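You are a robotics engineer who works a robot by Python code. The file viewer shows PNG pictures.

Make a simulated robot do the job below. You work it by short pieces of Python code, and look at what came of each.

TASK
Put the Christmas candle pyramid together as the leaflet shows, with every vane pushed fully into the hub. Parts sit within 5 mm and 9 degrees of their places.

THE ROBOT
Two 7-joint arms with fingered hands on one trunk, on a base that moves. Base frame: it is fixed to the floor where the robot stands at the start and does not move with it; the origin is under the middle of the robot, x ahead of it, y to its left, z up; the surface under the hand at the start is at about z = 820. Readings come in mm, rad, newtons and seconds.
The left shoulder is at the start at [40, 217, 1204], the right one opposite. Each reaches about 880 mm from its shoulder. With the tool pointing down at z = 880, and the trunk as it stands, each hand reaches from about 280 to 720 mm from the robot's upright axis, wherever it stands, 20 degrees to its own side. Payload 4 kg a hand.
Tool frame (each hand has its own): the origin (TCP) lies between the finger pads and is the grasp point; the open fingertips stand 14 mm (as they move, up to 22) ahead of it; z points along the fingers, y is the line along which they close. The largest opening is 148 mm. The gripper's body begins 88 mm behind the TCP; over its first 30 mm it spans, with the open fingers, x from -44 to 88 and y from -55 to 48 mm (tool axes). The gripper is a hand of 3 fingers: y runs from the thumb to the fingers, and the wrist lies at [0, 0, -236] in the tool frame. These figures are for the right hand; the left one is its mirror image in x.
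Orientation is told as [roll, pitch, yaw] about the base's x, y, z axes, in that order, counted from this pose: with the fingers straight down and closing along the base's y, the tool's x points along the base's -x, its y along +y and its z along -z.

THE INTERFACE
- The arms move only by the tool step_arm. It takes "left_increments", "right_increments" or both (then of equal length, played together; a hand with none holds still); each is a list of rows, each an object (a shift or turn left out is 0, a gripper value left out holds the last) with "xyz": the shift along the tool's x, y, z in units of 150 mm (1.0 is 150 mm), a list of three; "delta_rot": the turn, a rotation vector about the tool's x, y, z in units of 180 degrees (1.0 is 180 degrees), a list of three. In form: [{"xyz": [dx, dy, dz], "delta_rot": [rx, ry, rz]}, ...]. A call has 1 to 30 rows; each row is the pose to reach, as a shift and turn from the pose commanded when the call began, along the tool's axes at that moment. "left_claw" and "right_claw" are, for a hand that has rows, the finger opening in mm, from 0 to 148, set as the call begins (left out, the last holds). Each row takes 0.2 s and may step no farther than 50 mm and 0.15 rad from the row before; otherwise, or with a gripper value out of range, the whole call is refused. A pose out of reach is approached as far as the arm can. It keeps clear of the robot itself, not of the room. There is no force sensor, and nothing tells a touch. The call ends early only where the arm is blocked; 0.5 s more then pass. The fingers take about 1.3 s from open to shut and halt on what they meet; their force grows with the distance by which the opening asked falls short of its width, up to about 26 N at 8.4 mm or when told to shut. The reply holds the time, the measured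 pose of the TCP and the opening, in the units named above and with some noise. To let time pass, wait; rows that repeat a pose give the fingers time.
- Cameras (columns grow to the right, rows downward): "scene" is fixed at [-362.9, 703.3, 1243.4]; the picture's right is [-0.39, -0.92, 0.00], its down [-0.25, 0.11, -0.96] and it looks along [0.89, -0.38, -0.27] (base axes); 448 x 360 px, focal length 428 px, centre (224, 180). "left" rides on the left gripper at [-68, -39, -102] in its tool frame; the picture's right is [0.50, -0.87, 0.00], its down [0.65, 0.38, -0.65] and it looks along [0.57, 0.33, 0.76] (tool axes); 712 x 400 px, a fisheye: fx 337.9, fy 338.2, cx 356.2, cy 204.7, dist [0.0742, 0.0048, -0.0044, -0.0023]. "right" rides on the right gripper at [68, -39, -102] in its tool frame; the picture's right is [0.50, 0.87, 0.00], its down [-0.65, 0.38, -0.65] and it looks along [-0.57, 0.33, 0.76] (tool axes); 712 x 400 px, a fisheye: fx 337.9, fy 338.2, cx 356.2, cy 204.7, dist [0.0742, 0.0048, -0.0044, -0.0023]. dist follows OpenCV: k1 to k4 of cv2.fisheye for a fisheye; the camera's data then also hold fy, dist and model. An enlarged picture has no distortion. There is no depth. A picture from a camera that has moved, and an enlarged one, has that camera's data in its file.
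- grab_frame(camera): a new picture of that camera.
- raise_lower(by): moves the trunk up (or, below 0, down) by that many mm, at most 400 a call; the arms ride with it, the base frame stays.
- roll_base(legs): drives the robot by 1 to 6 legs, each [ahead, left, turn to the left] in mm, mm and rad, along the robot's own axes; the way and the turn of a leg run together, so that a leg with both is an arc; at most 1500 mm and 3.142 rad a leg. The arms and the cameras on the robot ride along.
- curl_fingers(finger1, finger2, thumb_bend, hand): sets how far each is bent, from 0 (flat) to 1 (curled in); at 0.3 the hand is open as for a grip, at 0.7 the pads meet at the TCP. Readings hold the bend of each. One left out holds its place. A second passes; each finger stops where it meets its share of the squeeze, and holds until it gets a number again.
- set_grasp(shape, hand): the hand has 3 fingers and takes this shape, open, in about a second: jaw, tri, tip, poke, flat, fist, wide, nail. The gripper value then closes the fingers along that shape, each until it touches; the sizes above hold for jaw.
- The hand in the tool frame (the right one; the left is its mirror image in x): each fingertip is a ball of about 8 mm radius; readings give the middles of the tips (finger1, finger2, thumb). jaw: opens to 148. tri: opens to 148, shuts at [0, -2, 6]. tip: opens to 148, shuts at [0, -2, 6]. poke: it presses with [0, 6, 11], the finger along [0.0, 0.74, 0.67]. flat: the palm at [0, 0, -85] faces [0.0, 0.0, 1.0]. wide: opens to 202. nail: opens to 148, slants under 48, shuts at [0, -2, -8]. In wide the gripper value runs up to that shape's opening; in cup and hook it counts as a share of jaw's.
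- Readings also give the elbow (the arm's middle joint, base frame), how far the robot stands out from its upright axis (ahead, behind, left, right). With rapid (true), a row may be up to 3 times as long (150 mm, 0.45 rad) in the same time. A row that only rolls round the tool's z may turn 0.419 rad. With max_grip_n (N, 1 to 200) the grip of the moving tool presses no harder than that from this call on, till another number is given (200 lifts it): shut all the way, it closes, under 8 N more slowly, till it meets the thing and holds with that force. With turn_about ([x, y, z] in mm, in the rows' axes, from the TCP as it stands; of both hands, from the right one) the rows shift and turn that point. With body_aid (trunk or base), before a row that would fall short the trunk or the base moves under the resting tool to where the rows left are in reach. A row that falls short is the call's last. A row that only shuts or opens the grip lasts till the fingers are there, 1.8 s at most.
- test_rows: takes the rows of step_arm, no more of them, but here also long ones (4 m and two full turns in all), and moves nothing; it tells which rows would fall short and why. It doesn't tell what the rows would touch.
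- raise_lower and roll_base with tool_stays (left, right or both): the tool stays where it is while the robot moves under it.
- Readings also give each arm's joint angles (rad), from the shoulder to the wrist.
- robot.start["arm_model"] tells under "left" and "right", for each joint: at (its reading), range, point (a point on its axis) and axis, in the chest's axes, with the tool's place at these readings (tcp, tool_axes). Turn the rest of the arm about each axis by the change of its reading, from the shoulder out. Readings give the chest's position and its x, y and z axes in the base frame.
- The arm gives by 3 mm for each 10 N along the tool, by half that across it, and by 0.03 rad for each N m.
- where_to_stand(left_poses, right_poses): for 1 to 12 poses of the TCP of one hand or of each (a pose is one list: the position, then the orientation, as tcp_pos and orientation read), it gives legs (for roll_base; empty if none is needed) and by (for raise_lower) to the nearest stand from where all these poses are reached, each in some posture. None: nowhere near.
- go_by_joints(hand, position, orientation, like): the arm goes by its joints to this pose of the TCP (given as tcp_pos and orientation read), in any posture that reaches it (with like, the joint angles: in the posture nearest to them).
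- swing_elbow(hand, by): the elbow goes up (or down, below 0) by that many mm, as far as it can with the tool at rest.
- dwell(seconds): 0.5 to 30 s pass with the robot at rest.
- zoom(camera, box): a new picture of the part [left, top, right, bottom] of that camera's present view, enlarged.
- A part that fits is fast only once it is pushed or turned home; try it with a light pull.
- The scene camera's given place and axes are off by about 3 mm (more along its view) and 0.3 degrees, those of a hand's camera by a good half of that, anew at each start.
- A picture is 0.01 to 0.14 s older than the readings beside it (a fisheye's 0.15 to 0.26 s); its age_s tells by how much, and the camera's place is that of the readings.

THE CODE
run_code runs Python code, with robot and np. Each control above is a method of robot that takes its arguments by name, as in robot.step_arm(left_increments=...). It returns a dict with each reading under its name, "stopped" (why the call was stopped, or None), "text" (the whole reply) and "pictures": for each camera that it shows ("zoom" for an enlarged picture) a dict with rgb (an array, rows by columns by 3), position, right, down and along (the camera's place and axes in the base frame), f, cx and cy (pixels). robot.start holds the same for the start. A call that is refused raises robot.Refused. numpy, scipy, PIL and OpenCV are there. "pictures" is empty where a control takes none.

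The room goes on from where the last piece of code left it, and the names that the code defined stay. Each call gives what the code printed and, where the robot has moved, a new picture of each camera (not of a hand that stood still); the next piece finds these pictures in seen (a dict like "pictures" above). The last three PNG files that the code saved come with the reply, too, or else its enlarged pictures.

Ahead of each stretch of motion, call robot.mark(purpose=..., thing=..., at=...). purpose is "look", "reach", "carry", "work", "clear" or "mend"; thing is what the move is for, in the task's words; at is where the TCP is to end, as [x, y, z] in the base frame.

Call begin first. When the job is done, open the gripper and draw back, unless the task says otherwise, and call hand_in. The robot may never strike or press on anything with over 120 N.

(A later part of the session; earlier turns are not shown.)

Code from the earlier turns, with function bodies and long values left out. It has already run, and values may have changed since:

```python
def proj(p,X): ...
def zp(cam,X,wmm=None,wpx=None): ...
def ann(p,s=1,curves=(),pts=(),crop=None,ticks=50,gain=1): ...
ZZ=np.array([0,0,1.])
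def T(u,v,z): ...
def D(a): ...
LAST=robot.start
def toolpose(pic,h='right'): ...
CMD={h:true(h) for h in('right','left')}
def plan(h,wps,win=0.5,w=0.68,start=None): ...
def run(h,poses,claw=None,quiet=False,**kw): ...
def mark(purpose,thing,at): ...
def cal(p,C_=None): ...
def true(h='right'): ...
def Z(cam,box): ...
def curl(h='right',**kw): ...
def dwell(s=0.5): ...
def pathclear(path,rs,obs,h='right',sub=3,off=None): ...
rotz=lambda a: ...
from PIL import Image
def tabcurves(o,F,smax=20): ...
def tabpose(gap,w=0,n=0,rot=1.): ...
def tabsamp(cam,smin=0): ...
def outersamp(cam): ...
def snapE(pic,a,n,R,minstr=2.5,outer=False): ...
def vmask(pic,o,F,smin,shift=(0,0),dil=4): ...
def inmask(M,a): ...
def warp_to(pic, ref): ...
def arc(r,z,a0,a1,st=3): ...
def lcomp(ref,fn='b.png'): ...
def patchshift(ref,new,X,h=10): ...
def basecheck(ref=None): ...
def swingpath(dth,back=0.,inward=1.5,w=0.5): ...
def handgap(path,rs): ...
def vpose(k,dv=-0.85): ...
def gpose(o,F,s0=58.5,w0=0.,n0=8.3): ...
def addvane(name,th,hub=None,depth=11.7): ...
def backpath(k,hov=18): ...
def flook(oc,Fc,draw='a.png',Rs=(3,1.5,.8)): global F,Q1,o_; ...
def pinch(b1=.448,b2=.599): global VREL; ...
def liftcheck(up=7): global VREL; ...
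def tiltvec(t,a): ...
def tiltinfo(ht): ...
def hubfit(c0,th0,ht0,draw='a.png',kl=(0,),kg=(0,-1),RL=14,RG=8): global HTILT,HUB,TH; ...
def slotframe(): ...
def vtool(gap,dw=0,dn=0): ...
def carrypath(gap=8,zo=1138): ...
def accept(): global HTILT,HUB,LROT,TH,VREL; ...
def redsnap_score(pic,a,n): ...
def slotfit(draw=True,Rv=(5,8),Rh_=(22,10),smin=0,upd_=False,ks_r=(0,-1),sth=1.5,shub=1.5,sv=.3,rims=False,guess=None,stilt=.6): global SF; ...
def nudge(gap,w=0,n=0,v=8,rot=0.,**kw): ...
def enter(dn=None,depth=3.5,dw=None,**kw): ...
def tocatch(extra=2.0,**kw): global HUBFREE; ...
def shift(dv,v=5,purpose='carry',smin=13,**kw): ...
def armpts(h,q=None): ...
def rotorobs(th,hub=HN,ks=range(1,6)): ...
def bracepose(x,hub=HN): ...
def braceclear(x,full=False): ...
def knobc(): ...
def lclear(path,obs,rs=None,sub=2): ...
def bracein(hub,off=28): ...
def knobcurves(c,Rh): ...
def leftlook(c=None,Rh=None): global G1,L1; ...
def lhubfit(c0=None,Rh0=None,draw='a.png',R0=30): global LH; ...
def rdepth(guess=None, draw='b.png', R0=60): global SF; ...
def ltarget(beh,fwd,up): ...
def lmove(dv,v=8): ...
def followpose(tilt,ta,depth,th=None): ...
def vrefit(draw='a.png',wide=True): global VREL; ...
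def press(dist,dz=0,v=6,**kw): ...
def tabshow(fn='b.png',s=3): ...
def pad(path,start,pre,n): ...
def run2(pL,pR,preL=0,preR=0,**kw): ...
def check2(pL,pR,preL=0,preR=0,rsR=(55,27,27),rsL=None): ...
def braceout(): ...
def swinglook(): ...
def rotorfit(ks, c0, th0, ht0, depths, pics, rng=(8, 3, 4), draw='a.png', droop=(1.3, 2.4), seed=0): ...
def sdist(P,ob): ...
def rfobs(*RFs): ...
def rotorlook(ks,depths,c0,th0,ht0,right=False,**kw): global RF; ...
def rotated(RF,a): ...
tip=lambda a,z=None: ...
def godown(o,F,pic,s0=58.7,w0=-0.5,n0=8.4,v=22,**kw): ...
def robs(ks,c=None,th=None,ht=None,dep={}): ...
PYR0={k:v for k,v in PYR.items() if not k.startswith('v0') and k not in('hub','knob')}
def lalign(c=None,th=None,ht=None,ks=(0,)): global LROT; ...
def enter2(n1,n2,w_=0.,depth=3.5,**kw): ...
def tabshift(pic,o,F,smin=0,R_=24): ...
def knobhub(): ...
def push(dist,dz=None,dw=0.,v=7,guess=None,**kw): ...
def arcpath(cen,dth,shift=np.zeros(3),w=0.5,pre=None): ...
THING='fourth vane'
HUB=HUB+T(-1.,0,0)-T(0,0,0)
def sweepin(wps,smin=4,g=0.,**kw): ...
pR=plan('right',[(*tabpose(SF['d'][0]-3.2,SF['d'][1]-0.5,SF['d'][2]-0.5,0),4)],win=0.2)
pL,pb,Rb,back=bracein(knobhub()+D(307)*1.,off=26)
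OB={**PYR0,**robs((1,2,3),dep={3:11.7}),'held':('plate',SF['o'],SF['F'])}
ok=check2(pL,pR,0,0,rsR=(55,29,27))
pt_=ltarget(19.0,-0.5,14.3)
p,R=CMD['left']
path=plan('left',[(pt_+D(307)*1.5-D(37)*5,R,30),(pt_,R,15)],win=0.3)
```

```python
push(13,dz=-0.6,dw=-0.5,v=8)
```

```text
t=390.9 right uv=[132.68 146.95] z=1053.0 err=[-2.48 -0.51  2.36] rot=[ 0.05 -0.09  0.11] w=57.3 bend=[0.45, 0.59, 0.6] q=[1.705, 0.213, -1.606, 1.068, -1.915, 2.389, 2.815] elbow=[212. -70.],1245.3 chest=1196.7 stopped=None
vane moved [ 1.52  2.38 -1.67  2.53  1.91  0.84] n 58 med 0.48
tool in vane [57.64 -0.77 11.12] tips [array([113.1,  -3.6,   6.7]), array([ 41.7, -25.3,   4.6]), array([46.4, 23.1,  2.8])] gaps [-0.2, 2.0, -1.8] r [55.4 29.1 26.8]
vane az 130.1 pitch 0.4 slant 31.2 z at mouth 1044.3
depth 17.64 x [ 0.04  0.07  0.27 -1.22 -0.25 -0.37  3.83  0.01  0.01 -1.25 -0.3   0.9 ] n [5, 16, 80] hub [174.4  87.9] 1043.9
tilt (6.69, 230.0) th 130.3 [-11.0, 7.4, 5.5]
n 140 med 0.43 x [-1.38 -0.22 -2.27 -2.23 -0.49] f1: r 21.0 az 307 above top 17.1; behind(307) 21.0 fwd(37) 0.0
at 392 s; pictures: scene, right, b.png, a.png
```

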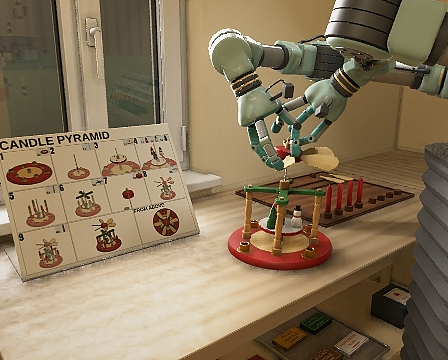

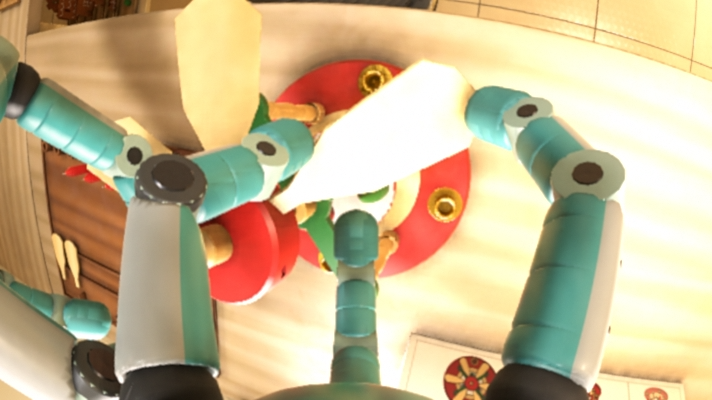

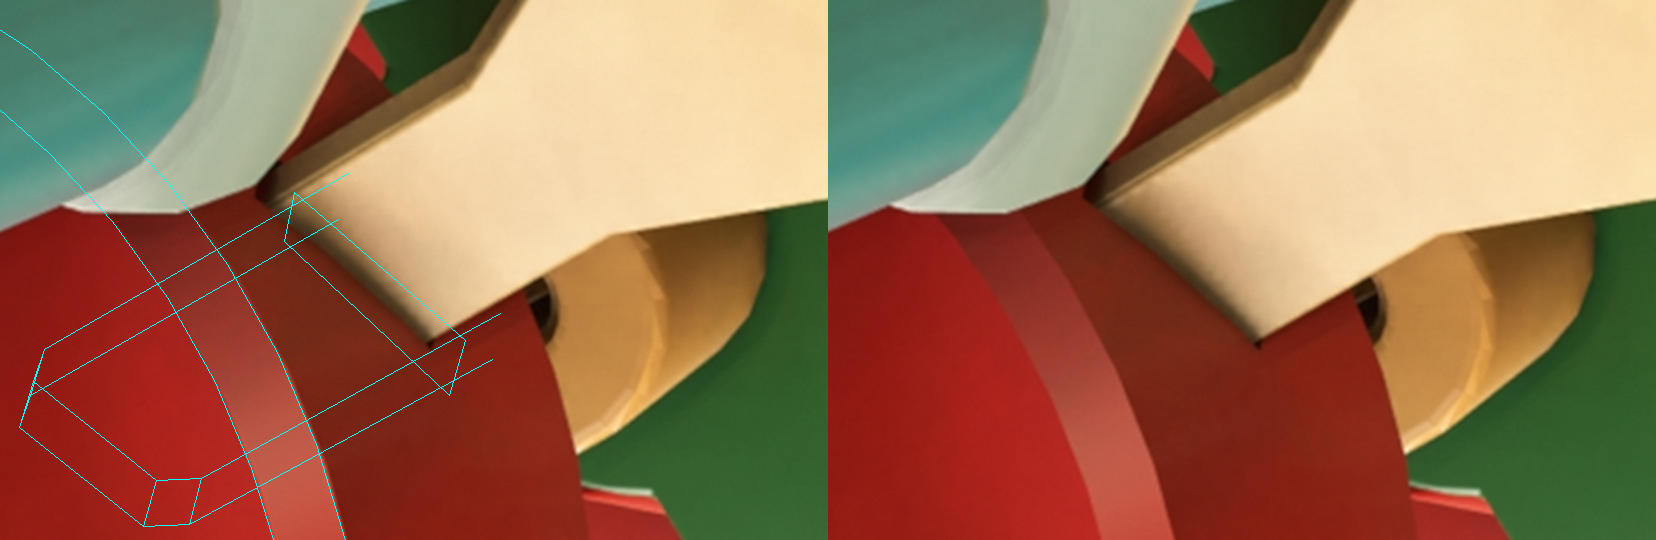

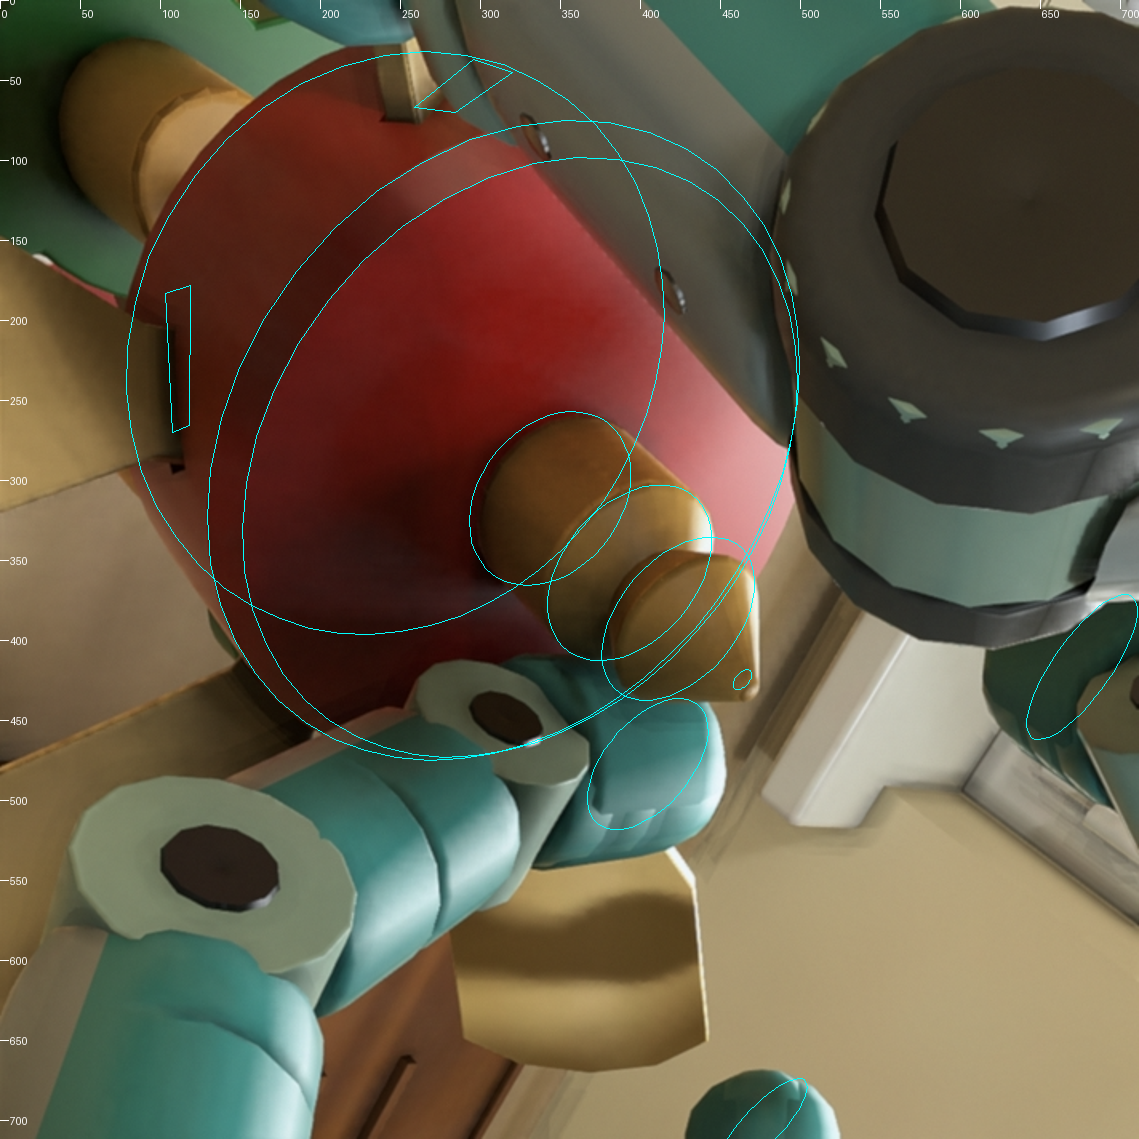

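```python
def rpics(c0,scene=True,left=False):
    true('right'); out=[cal(Z('right',[176,20,536,380]))]
    if left: true('left'); out.append(cal(Z('left',[100,0,460,360])))
    if scene: out.append(cal(zp('scene',c0+D(200)*10,wpx=110)))
    return out
def tipsin(RF,pic,j=0):
    pt,Rt=toolpose(pic); o,Fv=RF['vs'][j]; t=[(Fv.T@(pt+Rt@f-o)) for f in np.array(LAST['right_fingertips'])]; print('tool',(Fv.T@(pt-o)).round(1),'tips',[a.round(1) for a in t]); return t
c0=T(174.5,87,1044.5); pics=rpics(c0)
RF=rotorfit((0,1,2,3),c0,131,tiltvec(6.5,225),(9,18,18,11.7),pics,rng=(8,3,5)); t=tipsin(RF,pics[0])
```

```text
hub [173.7  88.6] 1045.5 th 133.8 tilt (7.04, 227.0) vanes(out,pitch,yaw) [[-1.1, -2.4, 1.6], [-0.5, -1.9, 0.3], [0.4, -1.3, 0.6], [-0.6, 1.2, -0.1]] n [165, 249]
tool [49.6 -2.4 13. ] tips [array([105.2,  -4.5,  10.6]), array([ 34.2, -26.7,   4.6]), array([38.4, 21.7,  5.5])]
at 392 s; pictures: a.png
```

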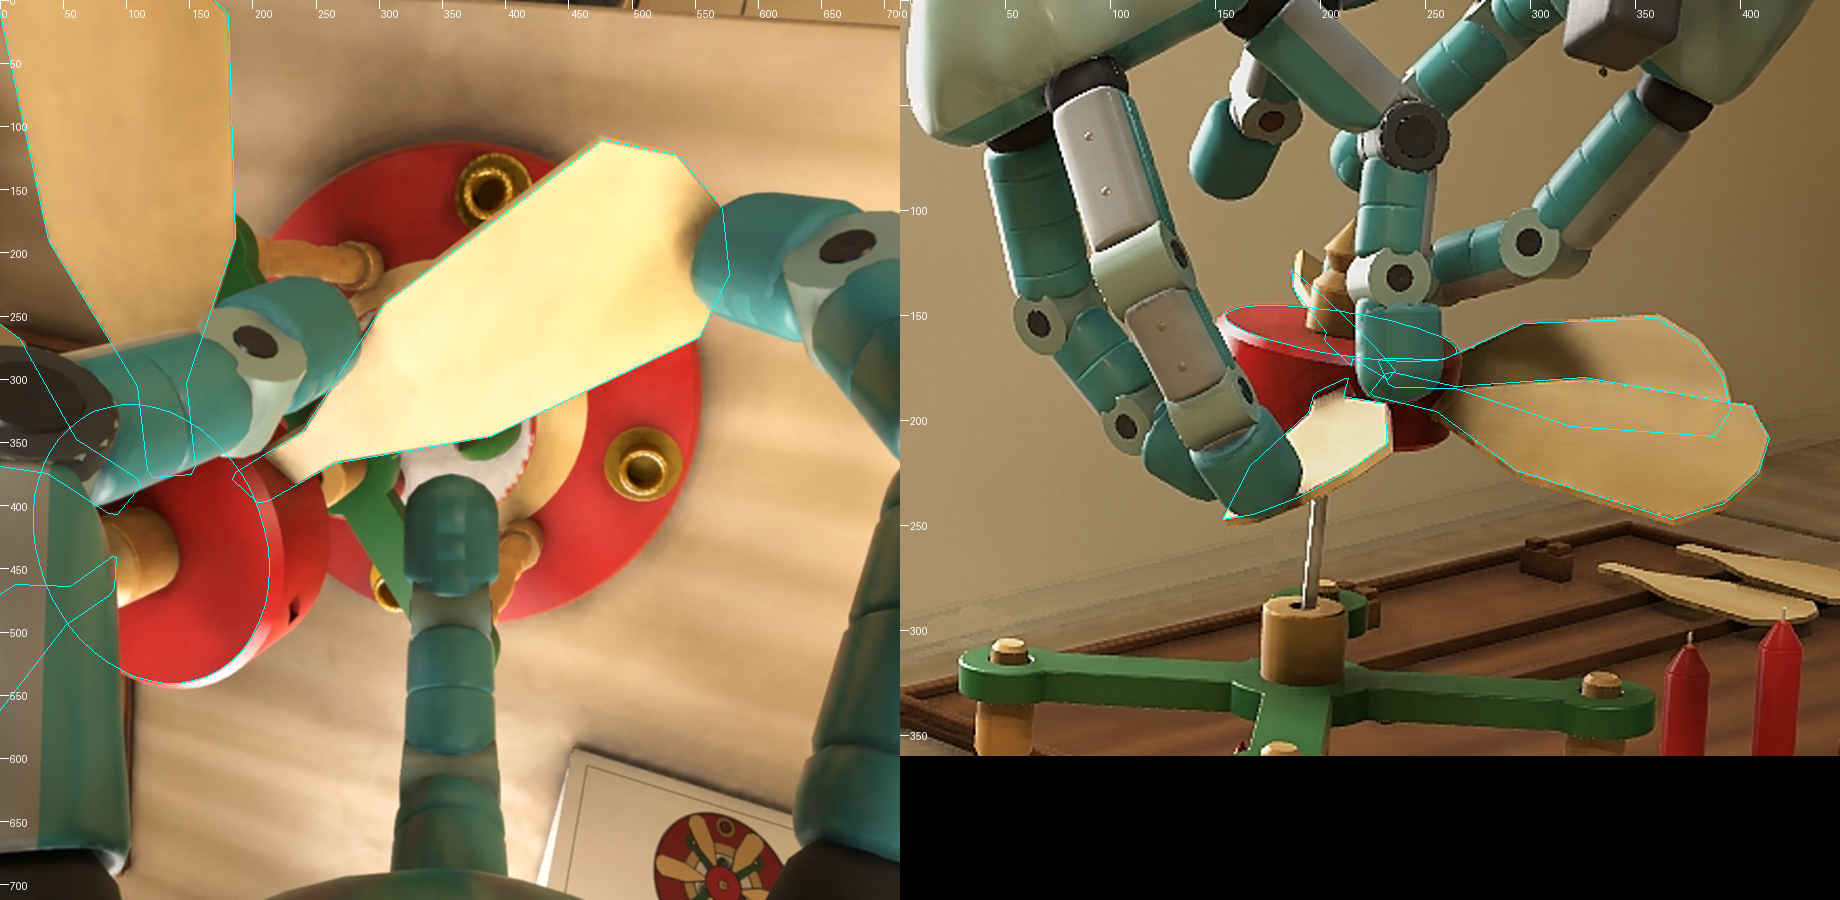

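```python
mark('mend',THING+' into the hub',CMD['right'][0])
run('right',[CMD['right']],max_grip_n=8,quiet=True) if 0 else None
curl('right',finger1=.365,finger2=.549,thumb_bend=.56)
pics=rpics(c0); RF=rotorfit((0,1,2,3),RF['c'],RF['th'],RF['ht'],(10,18,18,11.7),pics,rng=(5,2,3)); t=tipsin(RF,pics[0])
```

```text
[0.39, 0.55, 0.56] [[56.2, 32.6, 6.0], [-32.0, 18.0, 6.2], [0.4, -33.7, 5.8]] None
hub [172.9  89.3] 1045.4 th 133.5 tilt (7.31, 228.0) vanes(out,pitch,yaw) [[-0.3, -2.2, 1.4], [-0.4, -1.9, 0.3], [0.6, -1.7, 0.7], [-0.6, 1.4, 0.0]] n [180, 235]
tool [48.9 -2.6 12.5] tips [array([114. ,  -6.5,  10.4]), array([ 28.8, -33. ,   4.8]), array([34.5, 27.7,  6.2])]
at 393 s; pictures: scene, right, a.png
```

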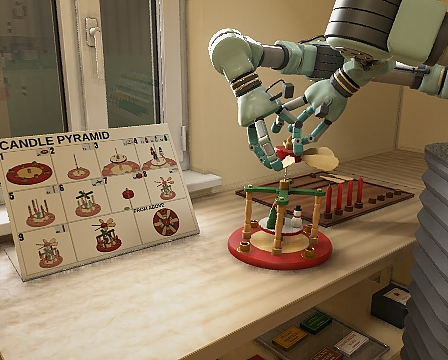

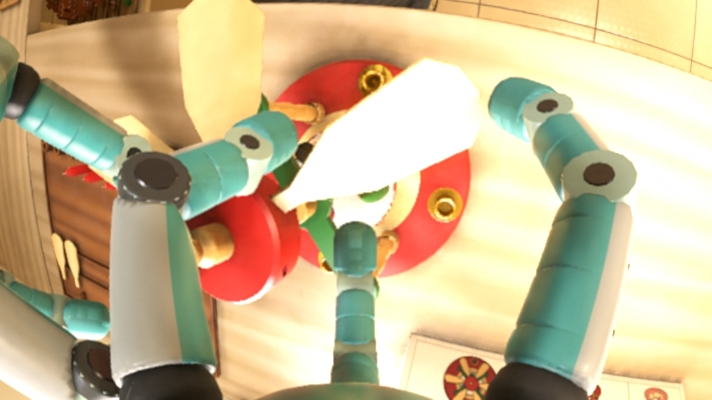

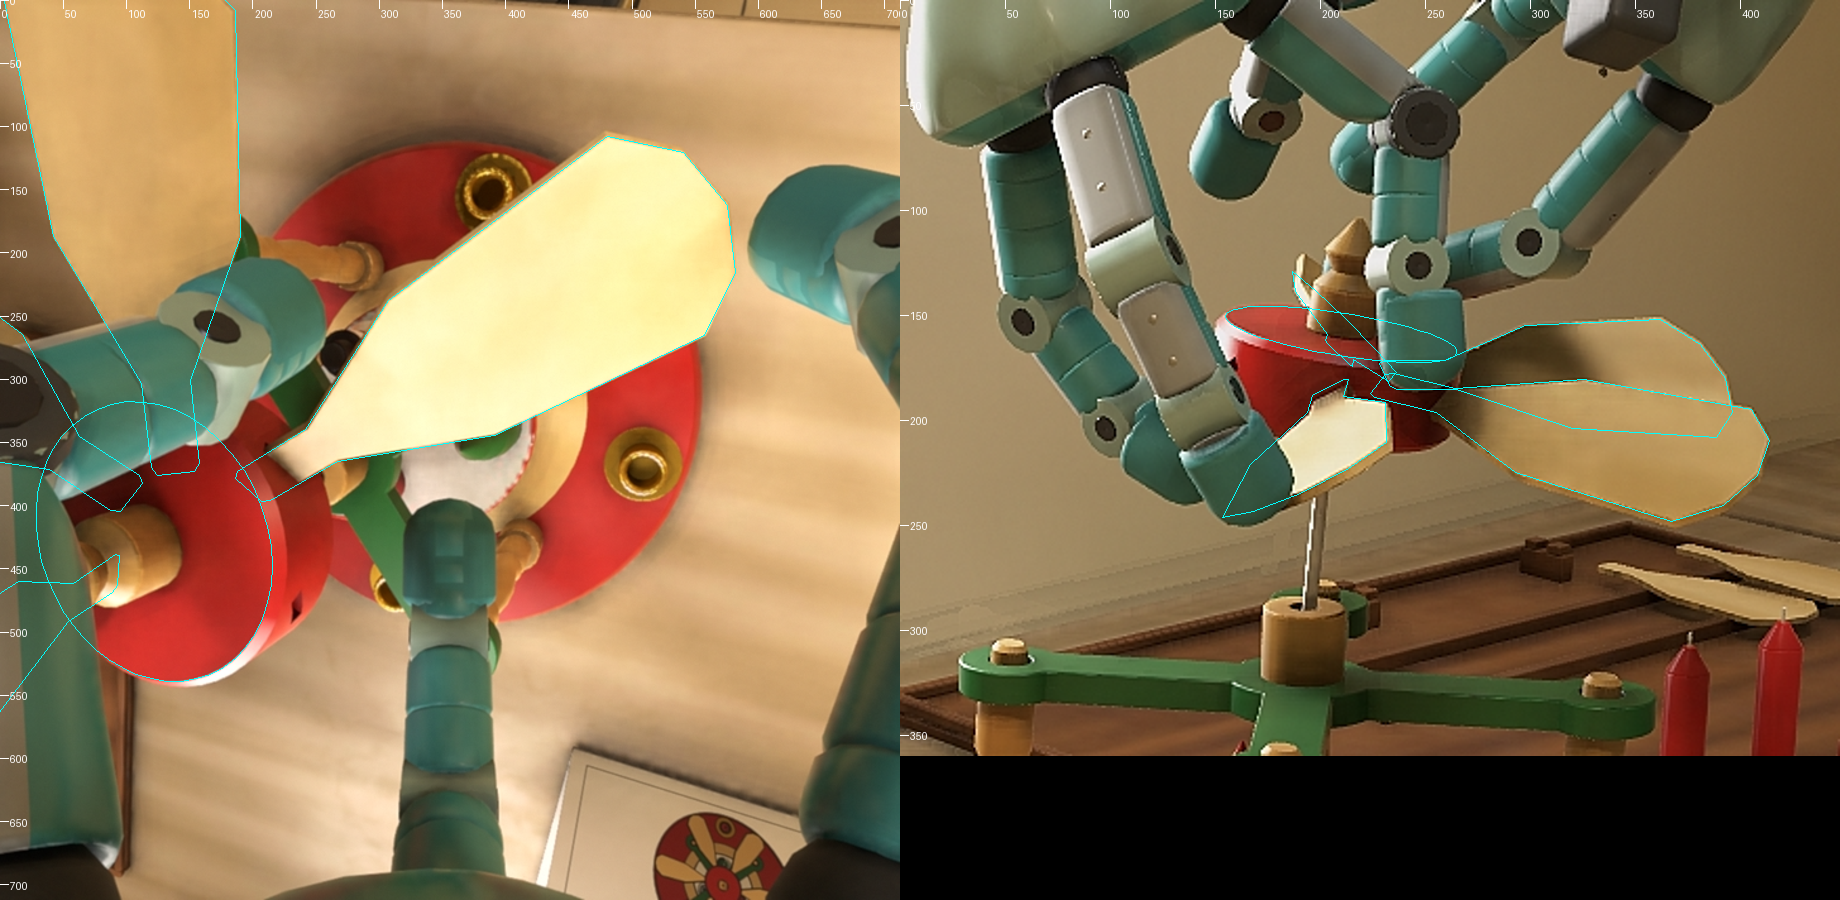

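```python
def tovane(RF,pic,s0,w0,n0,j=0):
    pt,Rt=toolpose(pic); pg,Rg=gpose(*RF['vs'][j],s0,w0,n0); p,R=CMD['right']; return p+pg-pt,Rg@Rt.T@R
pn_,Rn_=tovane(RF,pics[0],50.5,0.,4.5); p,R=CMD['right']; Fv=RF['vs'][0][1]
path=plan('right',[(p+Fv[:,0]*2+Fv[:,2]*.5,R,5),(pn_,Rn_,20,.15)],win=0.3)
print(len(path),pathclear(path,[70,36,34],{**PYR0,**rfobs(RF)})); ok=check2([CMD['left']],path,0,0,rsR=(70,36,34))
print(lhubfit(RF['c'],RF['Rh'],R0=12))
```

```text
7 [(4.6, 'V00', 'f1t', 6), (16.4, 'hub', 'f2t', 0), (22.5, 'V01', 'tht', 6), (31.5, 'knob', 'thm', 0), (39.6, 'shaft', 'f2d', 0)]
hands (17.6, 0, 'thm', 'body') arm (22.3, 6) 7 rows every row is in reach
left fingertips at the last pose, as now bent (base frame): [[459.0, 187.0, 1071.0], [505.0, 157.0, 1089.0], [467.0, 219.0, 1097.0]]
right fingertips at the last pose, as now ben
n 117 med 0.29 x [ 0.34 -3.22 -0.25 -0.54  0.24] f1: r 23.4 az 310 above top 14.5; behind(307) 23.3 fwd(37) 1.3
None
at 393 s; pictures: scene, a.png
```

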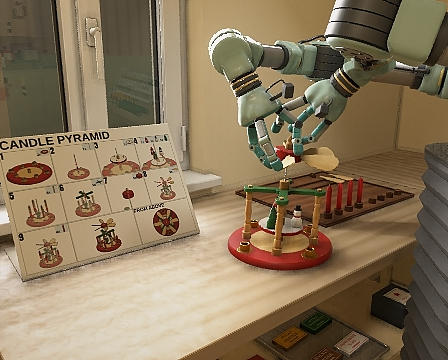

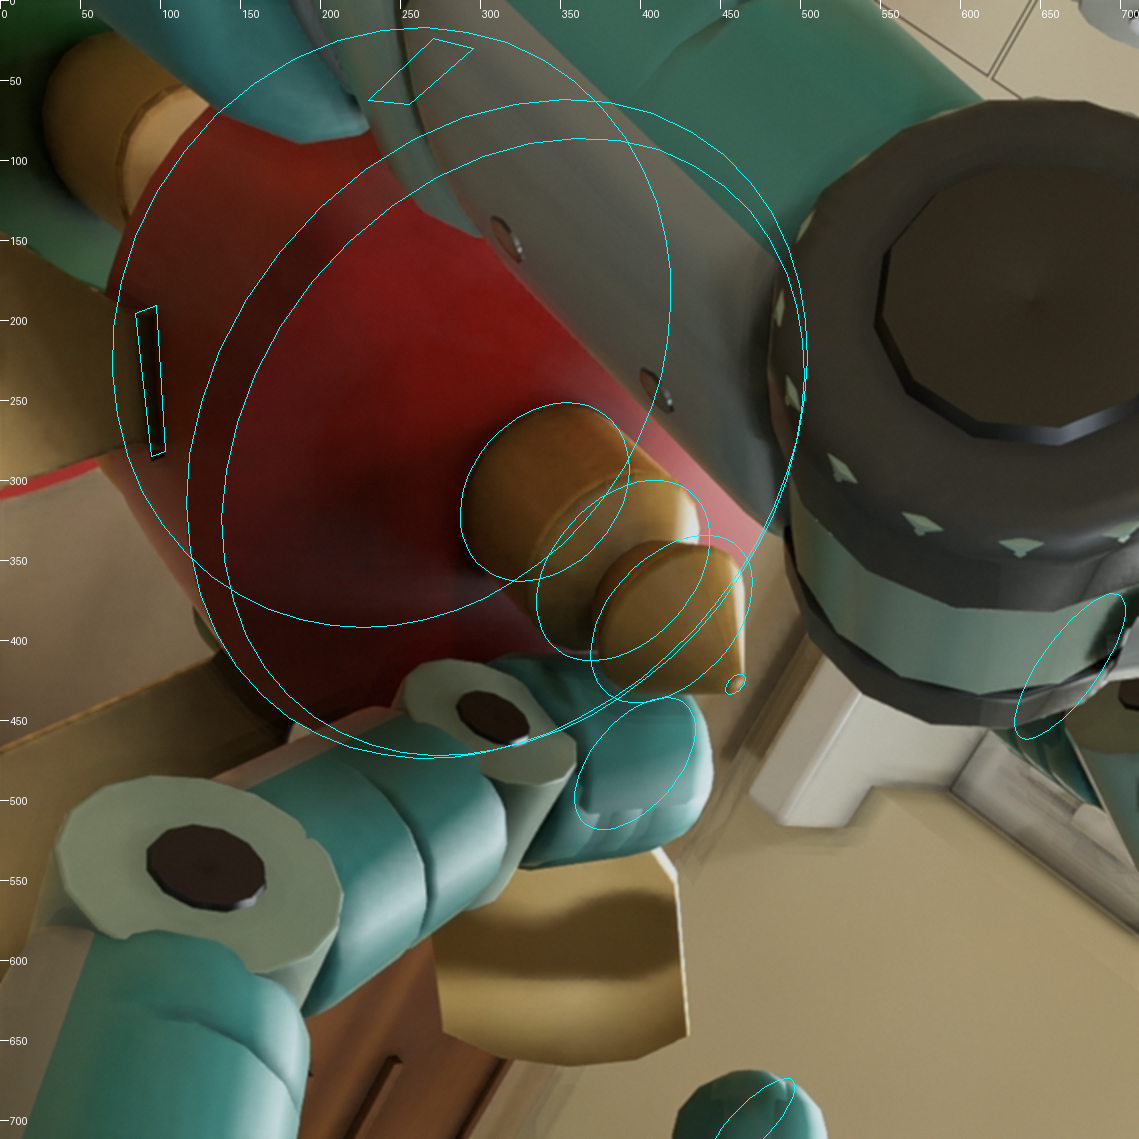

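```python
pl_=ltarget(18.6,1.8,14.3); pL=plan('left',[(pl_,CMD['left'][1],8)],win=0.2); ok=check2(pL,path,0,0,rsR=(70,36,34))
if ok:
    mark('mend',THING+' into the hub',pn_); run2(pL,path,0,0)
    pics=rpics(c0); RF=rotorfit((0,1,2,3),RF['c'],RF['th'],RF['ht'],(10,18,18,11.7),pics,rng=(4,2,3)); t=tipsin(RF,pics[0]); lhubfit(RF['c'],RF['Rh'],R0=14,draw='b.png')
```

```text
hands (14.2, 6, 'thm', 'body') arm (24.0, 6) 7 rows every row is in reach
left fingertips at the last pose, as now bent (base frame): [[455.0, 190.0, 1071.0], [501.0, 160.0, 1089.0], [463.0, 223.0, 1097.0]]
right fingertips at the last pose, as now ben
t=394.9 left uv=[189.7   70.92] z=1083.7 err=[-0.89 -0.96 -0.35] rot=[-0.22  0.14  0.18] w=27.5 bend=[0.67, 0.47, 0.56] q=[1.862, -0.012, -1.662, 1.939, -2.641, 1.686, 1.95] elbow=[-114.  235.],1300.1 chest=1196.7 stopped=None
t=394.9 right uv=[128.08 142.87] z=1047.2 err=[-1.22 -1.45  2.48] rot=[0.05 0.29 0.13] w=76.4 bend=[0.36, 0.54, 0.56] q=[1.714, 0.195, -1.639, 1.094, -1.925, 2.393, 2.763] elbow=[206. -66.],1244.6 chest=1196.7 stopped=None
hub [172.3  88.7] 1045.2 th 133.6 tilt (7.13, 226.0) vanes(out,pitch,yaw) [[-0.3, -1.8, 1.2], [-0.7, -1.8, 0.5], [0.5, -1.5, 1.3], [0.2, -0.3, 0.3]] n [173, 245]
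tool [49.1  0.4  4.8] tips [array([118.8,   1.2,  -0.7]), array([ 31.4, -31.9,  -1.7]), array([33.1, 29.4, -1.7])]
n 73 med 0.34 x [ 0.86 -2.39  0.4  -1.46  0.12] f1: r 19.1 az 313 above top 14.6; behind(307) 19.0 fwd(37) 2.0
at 395 s; pictures: scene, right, left, a.png, b.png
```

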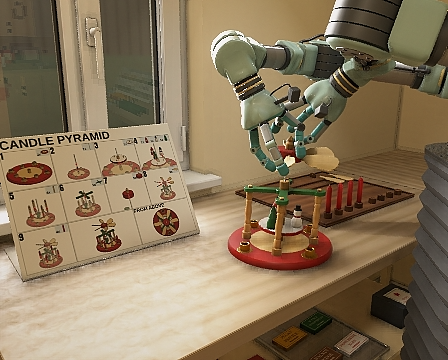

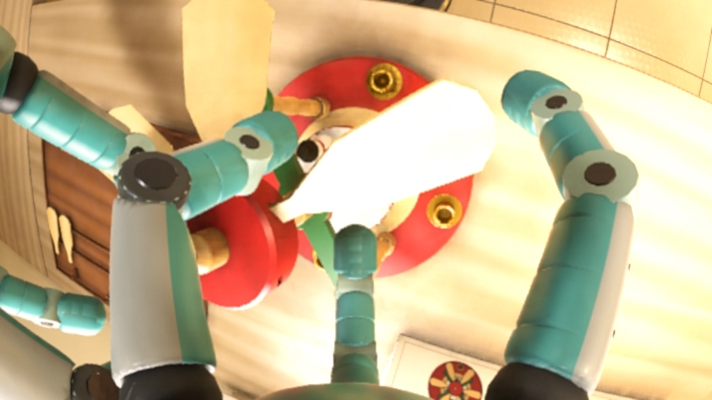

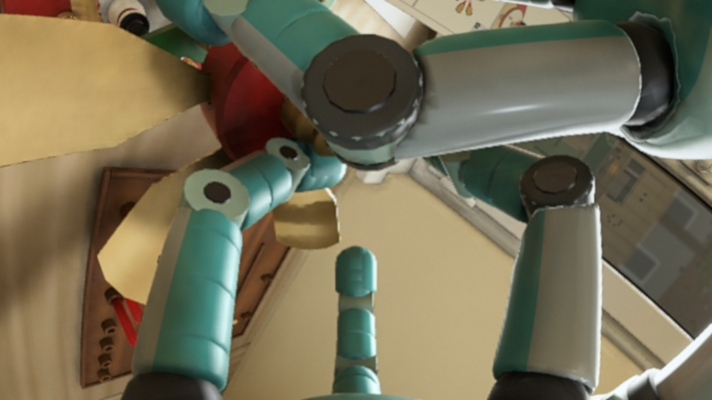

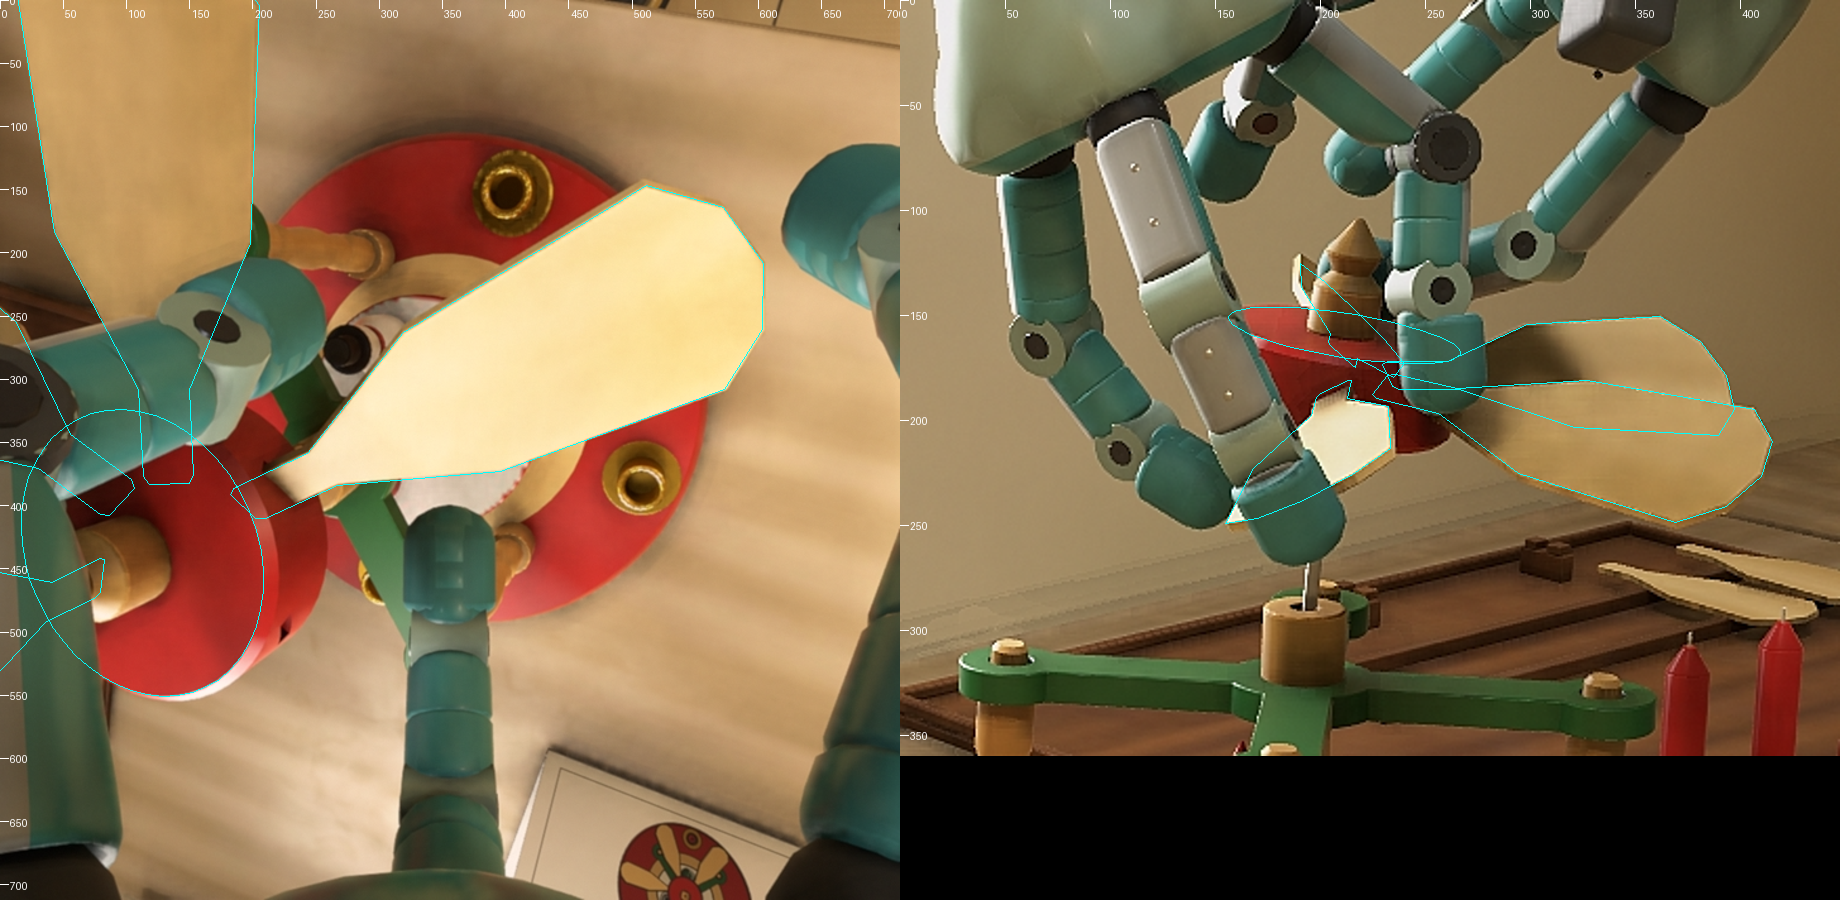

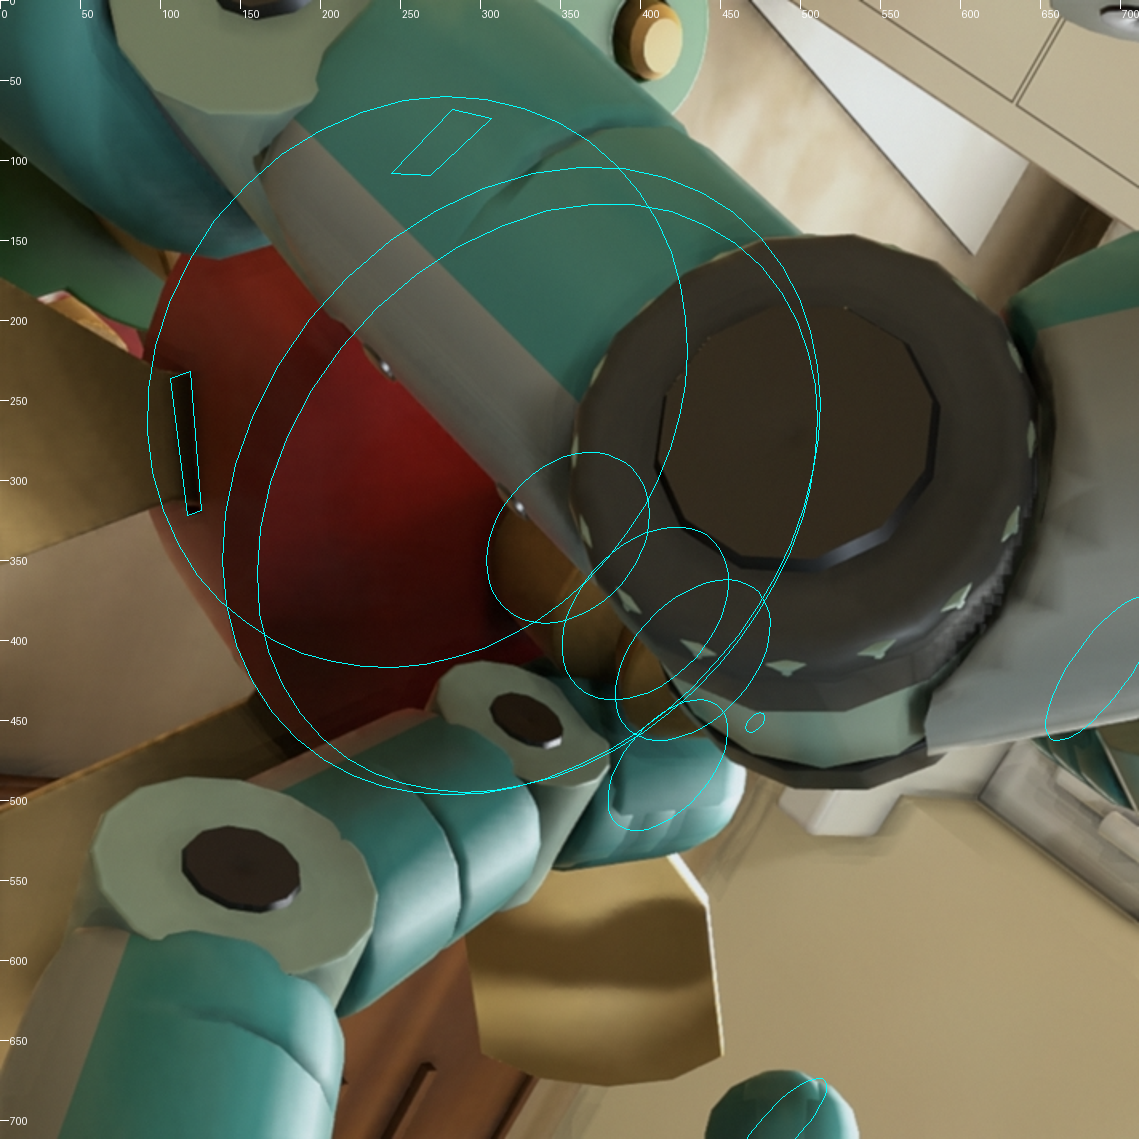

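```python
def tabview(RF,j=0,fn='b.png'):
    o,Fv=RF['vs'][j]; m=RF['c']+RF['Rh']@rotz(60*j)[:,0]*34; Qz=cal(zp('right',m,wpx=119)); u,v=proj(Qz,m)[0].astype(int)
    cr=(u-200,v-140,u+200,v+140); W_=Image.new('RGB',(1600,560)); W_.paste(ann(Qz,2,tabcurves(o,Fv),crop=cr,ticks=0),(0,0)); W_.paste(ann(Qz,2,crop=cr,ticks=0),(800,0)); W_.save(fn)
mark('work',THING+' into the hub',CMD['right'][0])
r=curl('right',finger1=.44)
if r['right_bend'][0]<.43: dwell(max(.5,round((.44-r['right_bend'][0])*185/5+.2,1)))
pics=rpics(c0); RF=rotorfit((0,1,2,3),RF['c']+D(313)*3,RF['th'],RF['ht'],(15,18,18,11.7),pics,rng=(4,3,3)); t=tipsin(RF,pics[0]); tabview(RF)
```

```text
[0.4, 0.54, 0.56] [[53.5, 31.5, 7.4], [-31.7, 18.9, 6.1], [0.8, -33.1, 6.3]] None
397.8 [0.44, 0.54, 0.56] [[47.7, 27.9, 5.6], [-31.7, 18.9, 6.1], [0.6, -34.4, 4.7]]
hub [176.7  89.2] 1045.2 th 132.9 tilt (5.91, 231.0) vanes(out,pitch,yaw) [[-0.1, -2.6, 3.4], [-0.8, -1.1, 1.1], [-0.1, -1.4, 1.2], [0.3, -1.8, 2.3]] n [176, 267]
tool [56.6  0.8  0.4] tips [array([111.5,  -2.9,  -6.7]), array([ 36.6, -30.4,  -4.4]), array([41.5, 31.7, -4.5])]
at 398 s; pictures: scene, right, a.png, b.png
```

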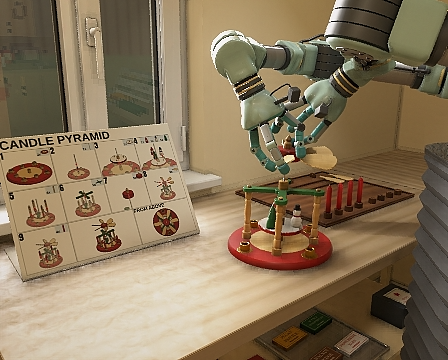

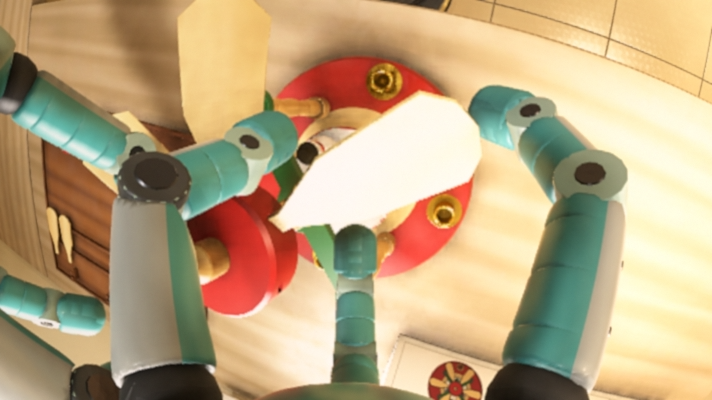

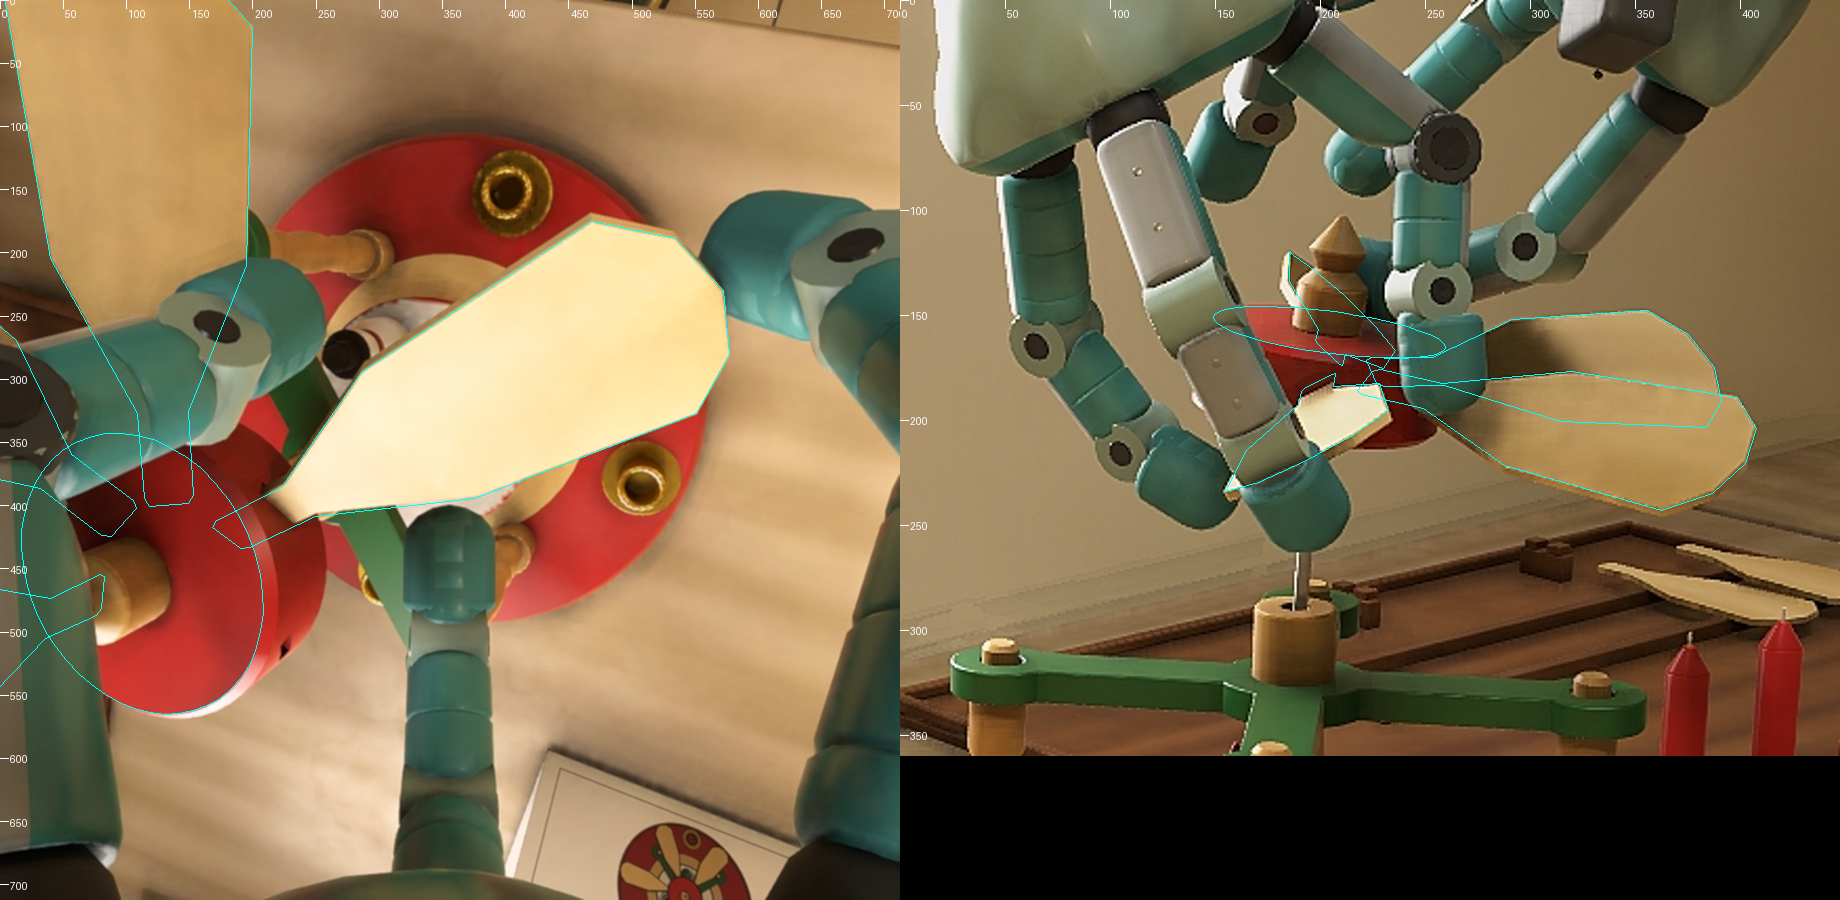

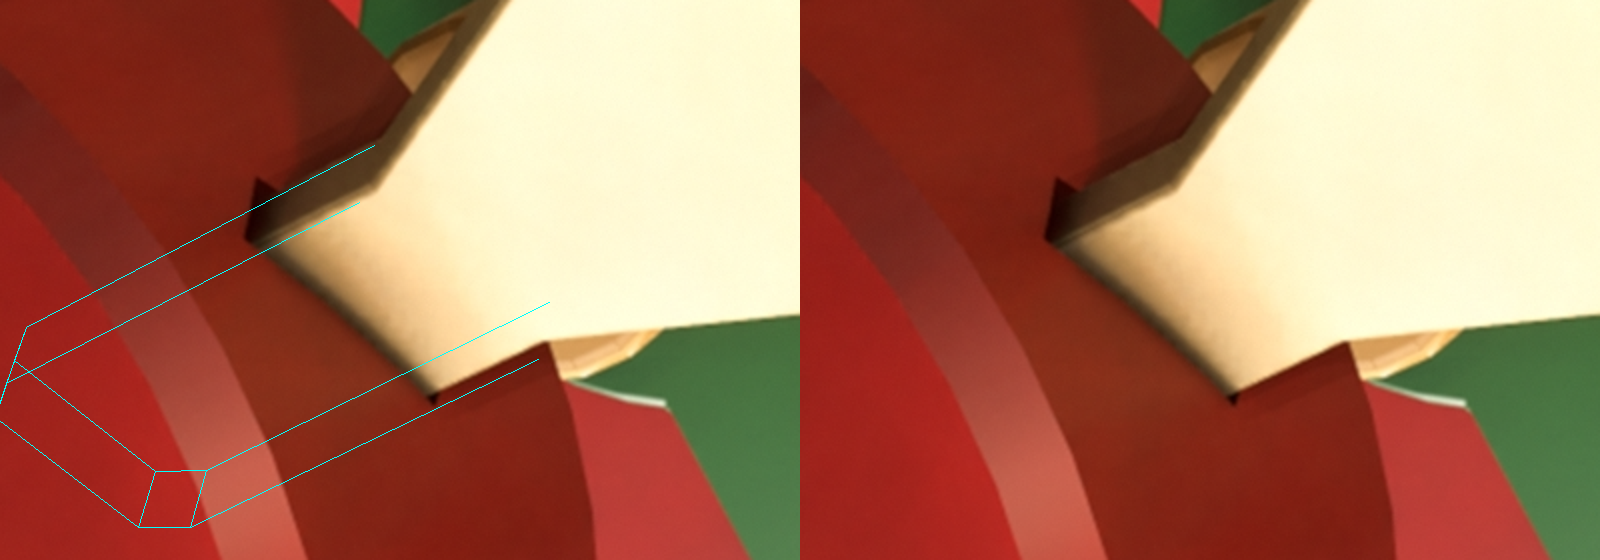

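```python
r=curl('right',finger1=.472); dwell(.6)
pics=rpics(c0); RF=rotorfit((0,1,2,3),RF['c'],RF['th'],RF['ht'],(17.4,18,18,11.7),pics,rng=(4,3,3)); t=tipsin(RF,pics[0]); tabview(RF)
```

```text
[0.47, 0.54, 0.56] [[44.6, 25.0, 6.4], [-31.7, 18.9, 6.1], [0.6, -34.4, 4.7]] None
399.2 [0.47, 0.54, 0.56] [[44.6, 25.0, 6.4], [-31.7, 18.9, 6.1], [0.6, -34.4, 4.7]]
hub [177.2  89.8] 1045.0 th 133.8 tilt (6.33, 240.0) vanes(out,pitch,yaw) [[-1.0, -1.9, 2.1], [-0.9, -1.8, 0.3], [-0.0, 0.7, 0.1], [-0.0, 0.5, 0.7]] n [162, 230]
tool [59.9  0.7  0.2] tips [array([110.7,  -2.1,  -7.5]), array([ 39.7, -30.4,  -4.8]), array([45.1, 31.7, -4.6])]
at 399 s; pictures: scene, right, a.png, b.png
```

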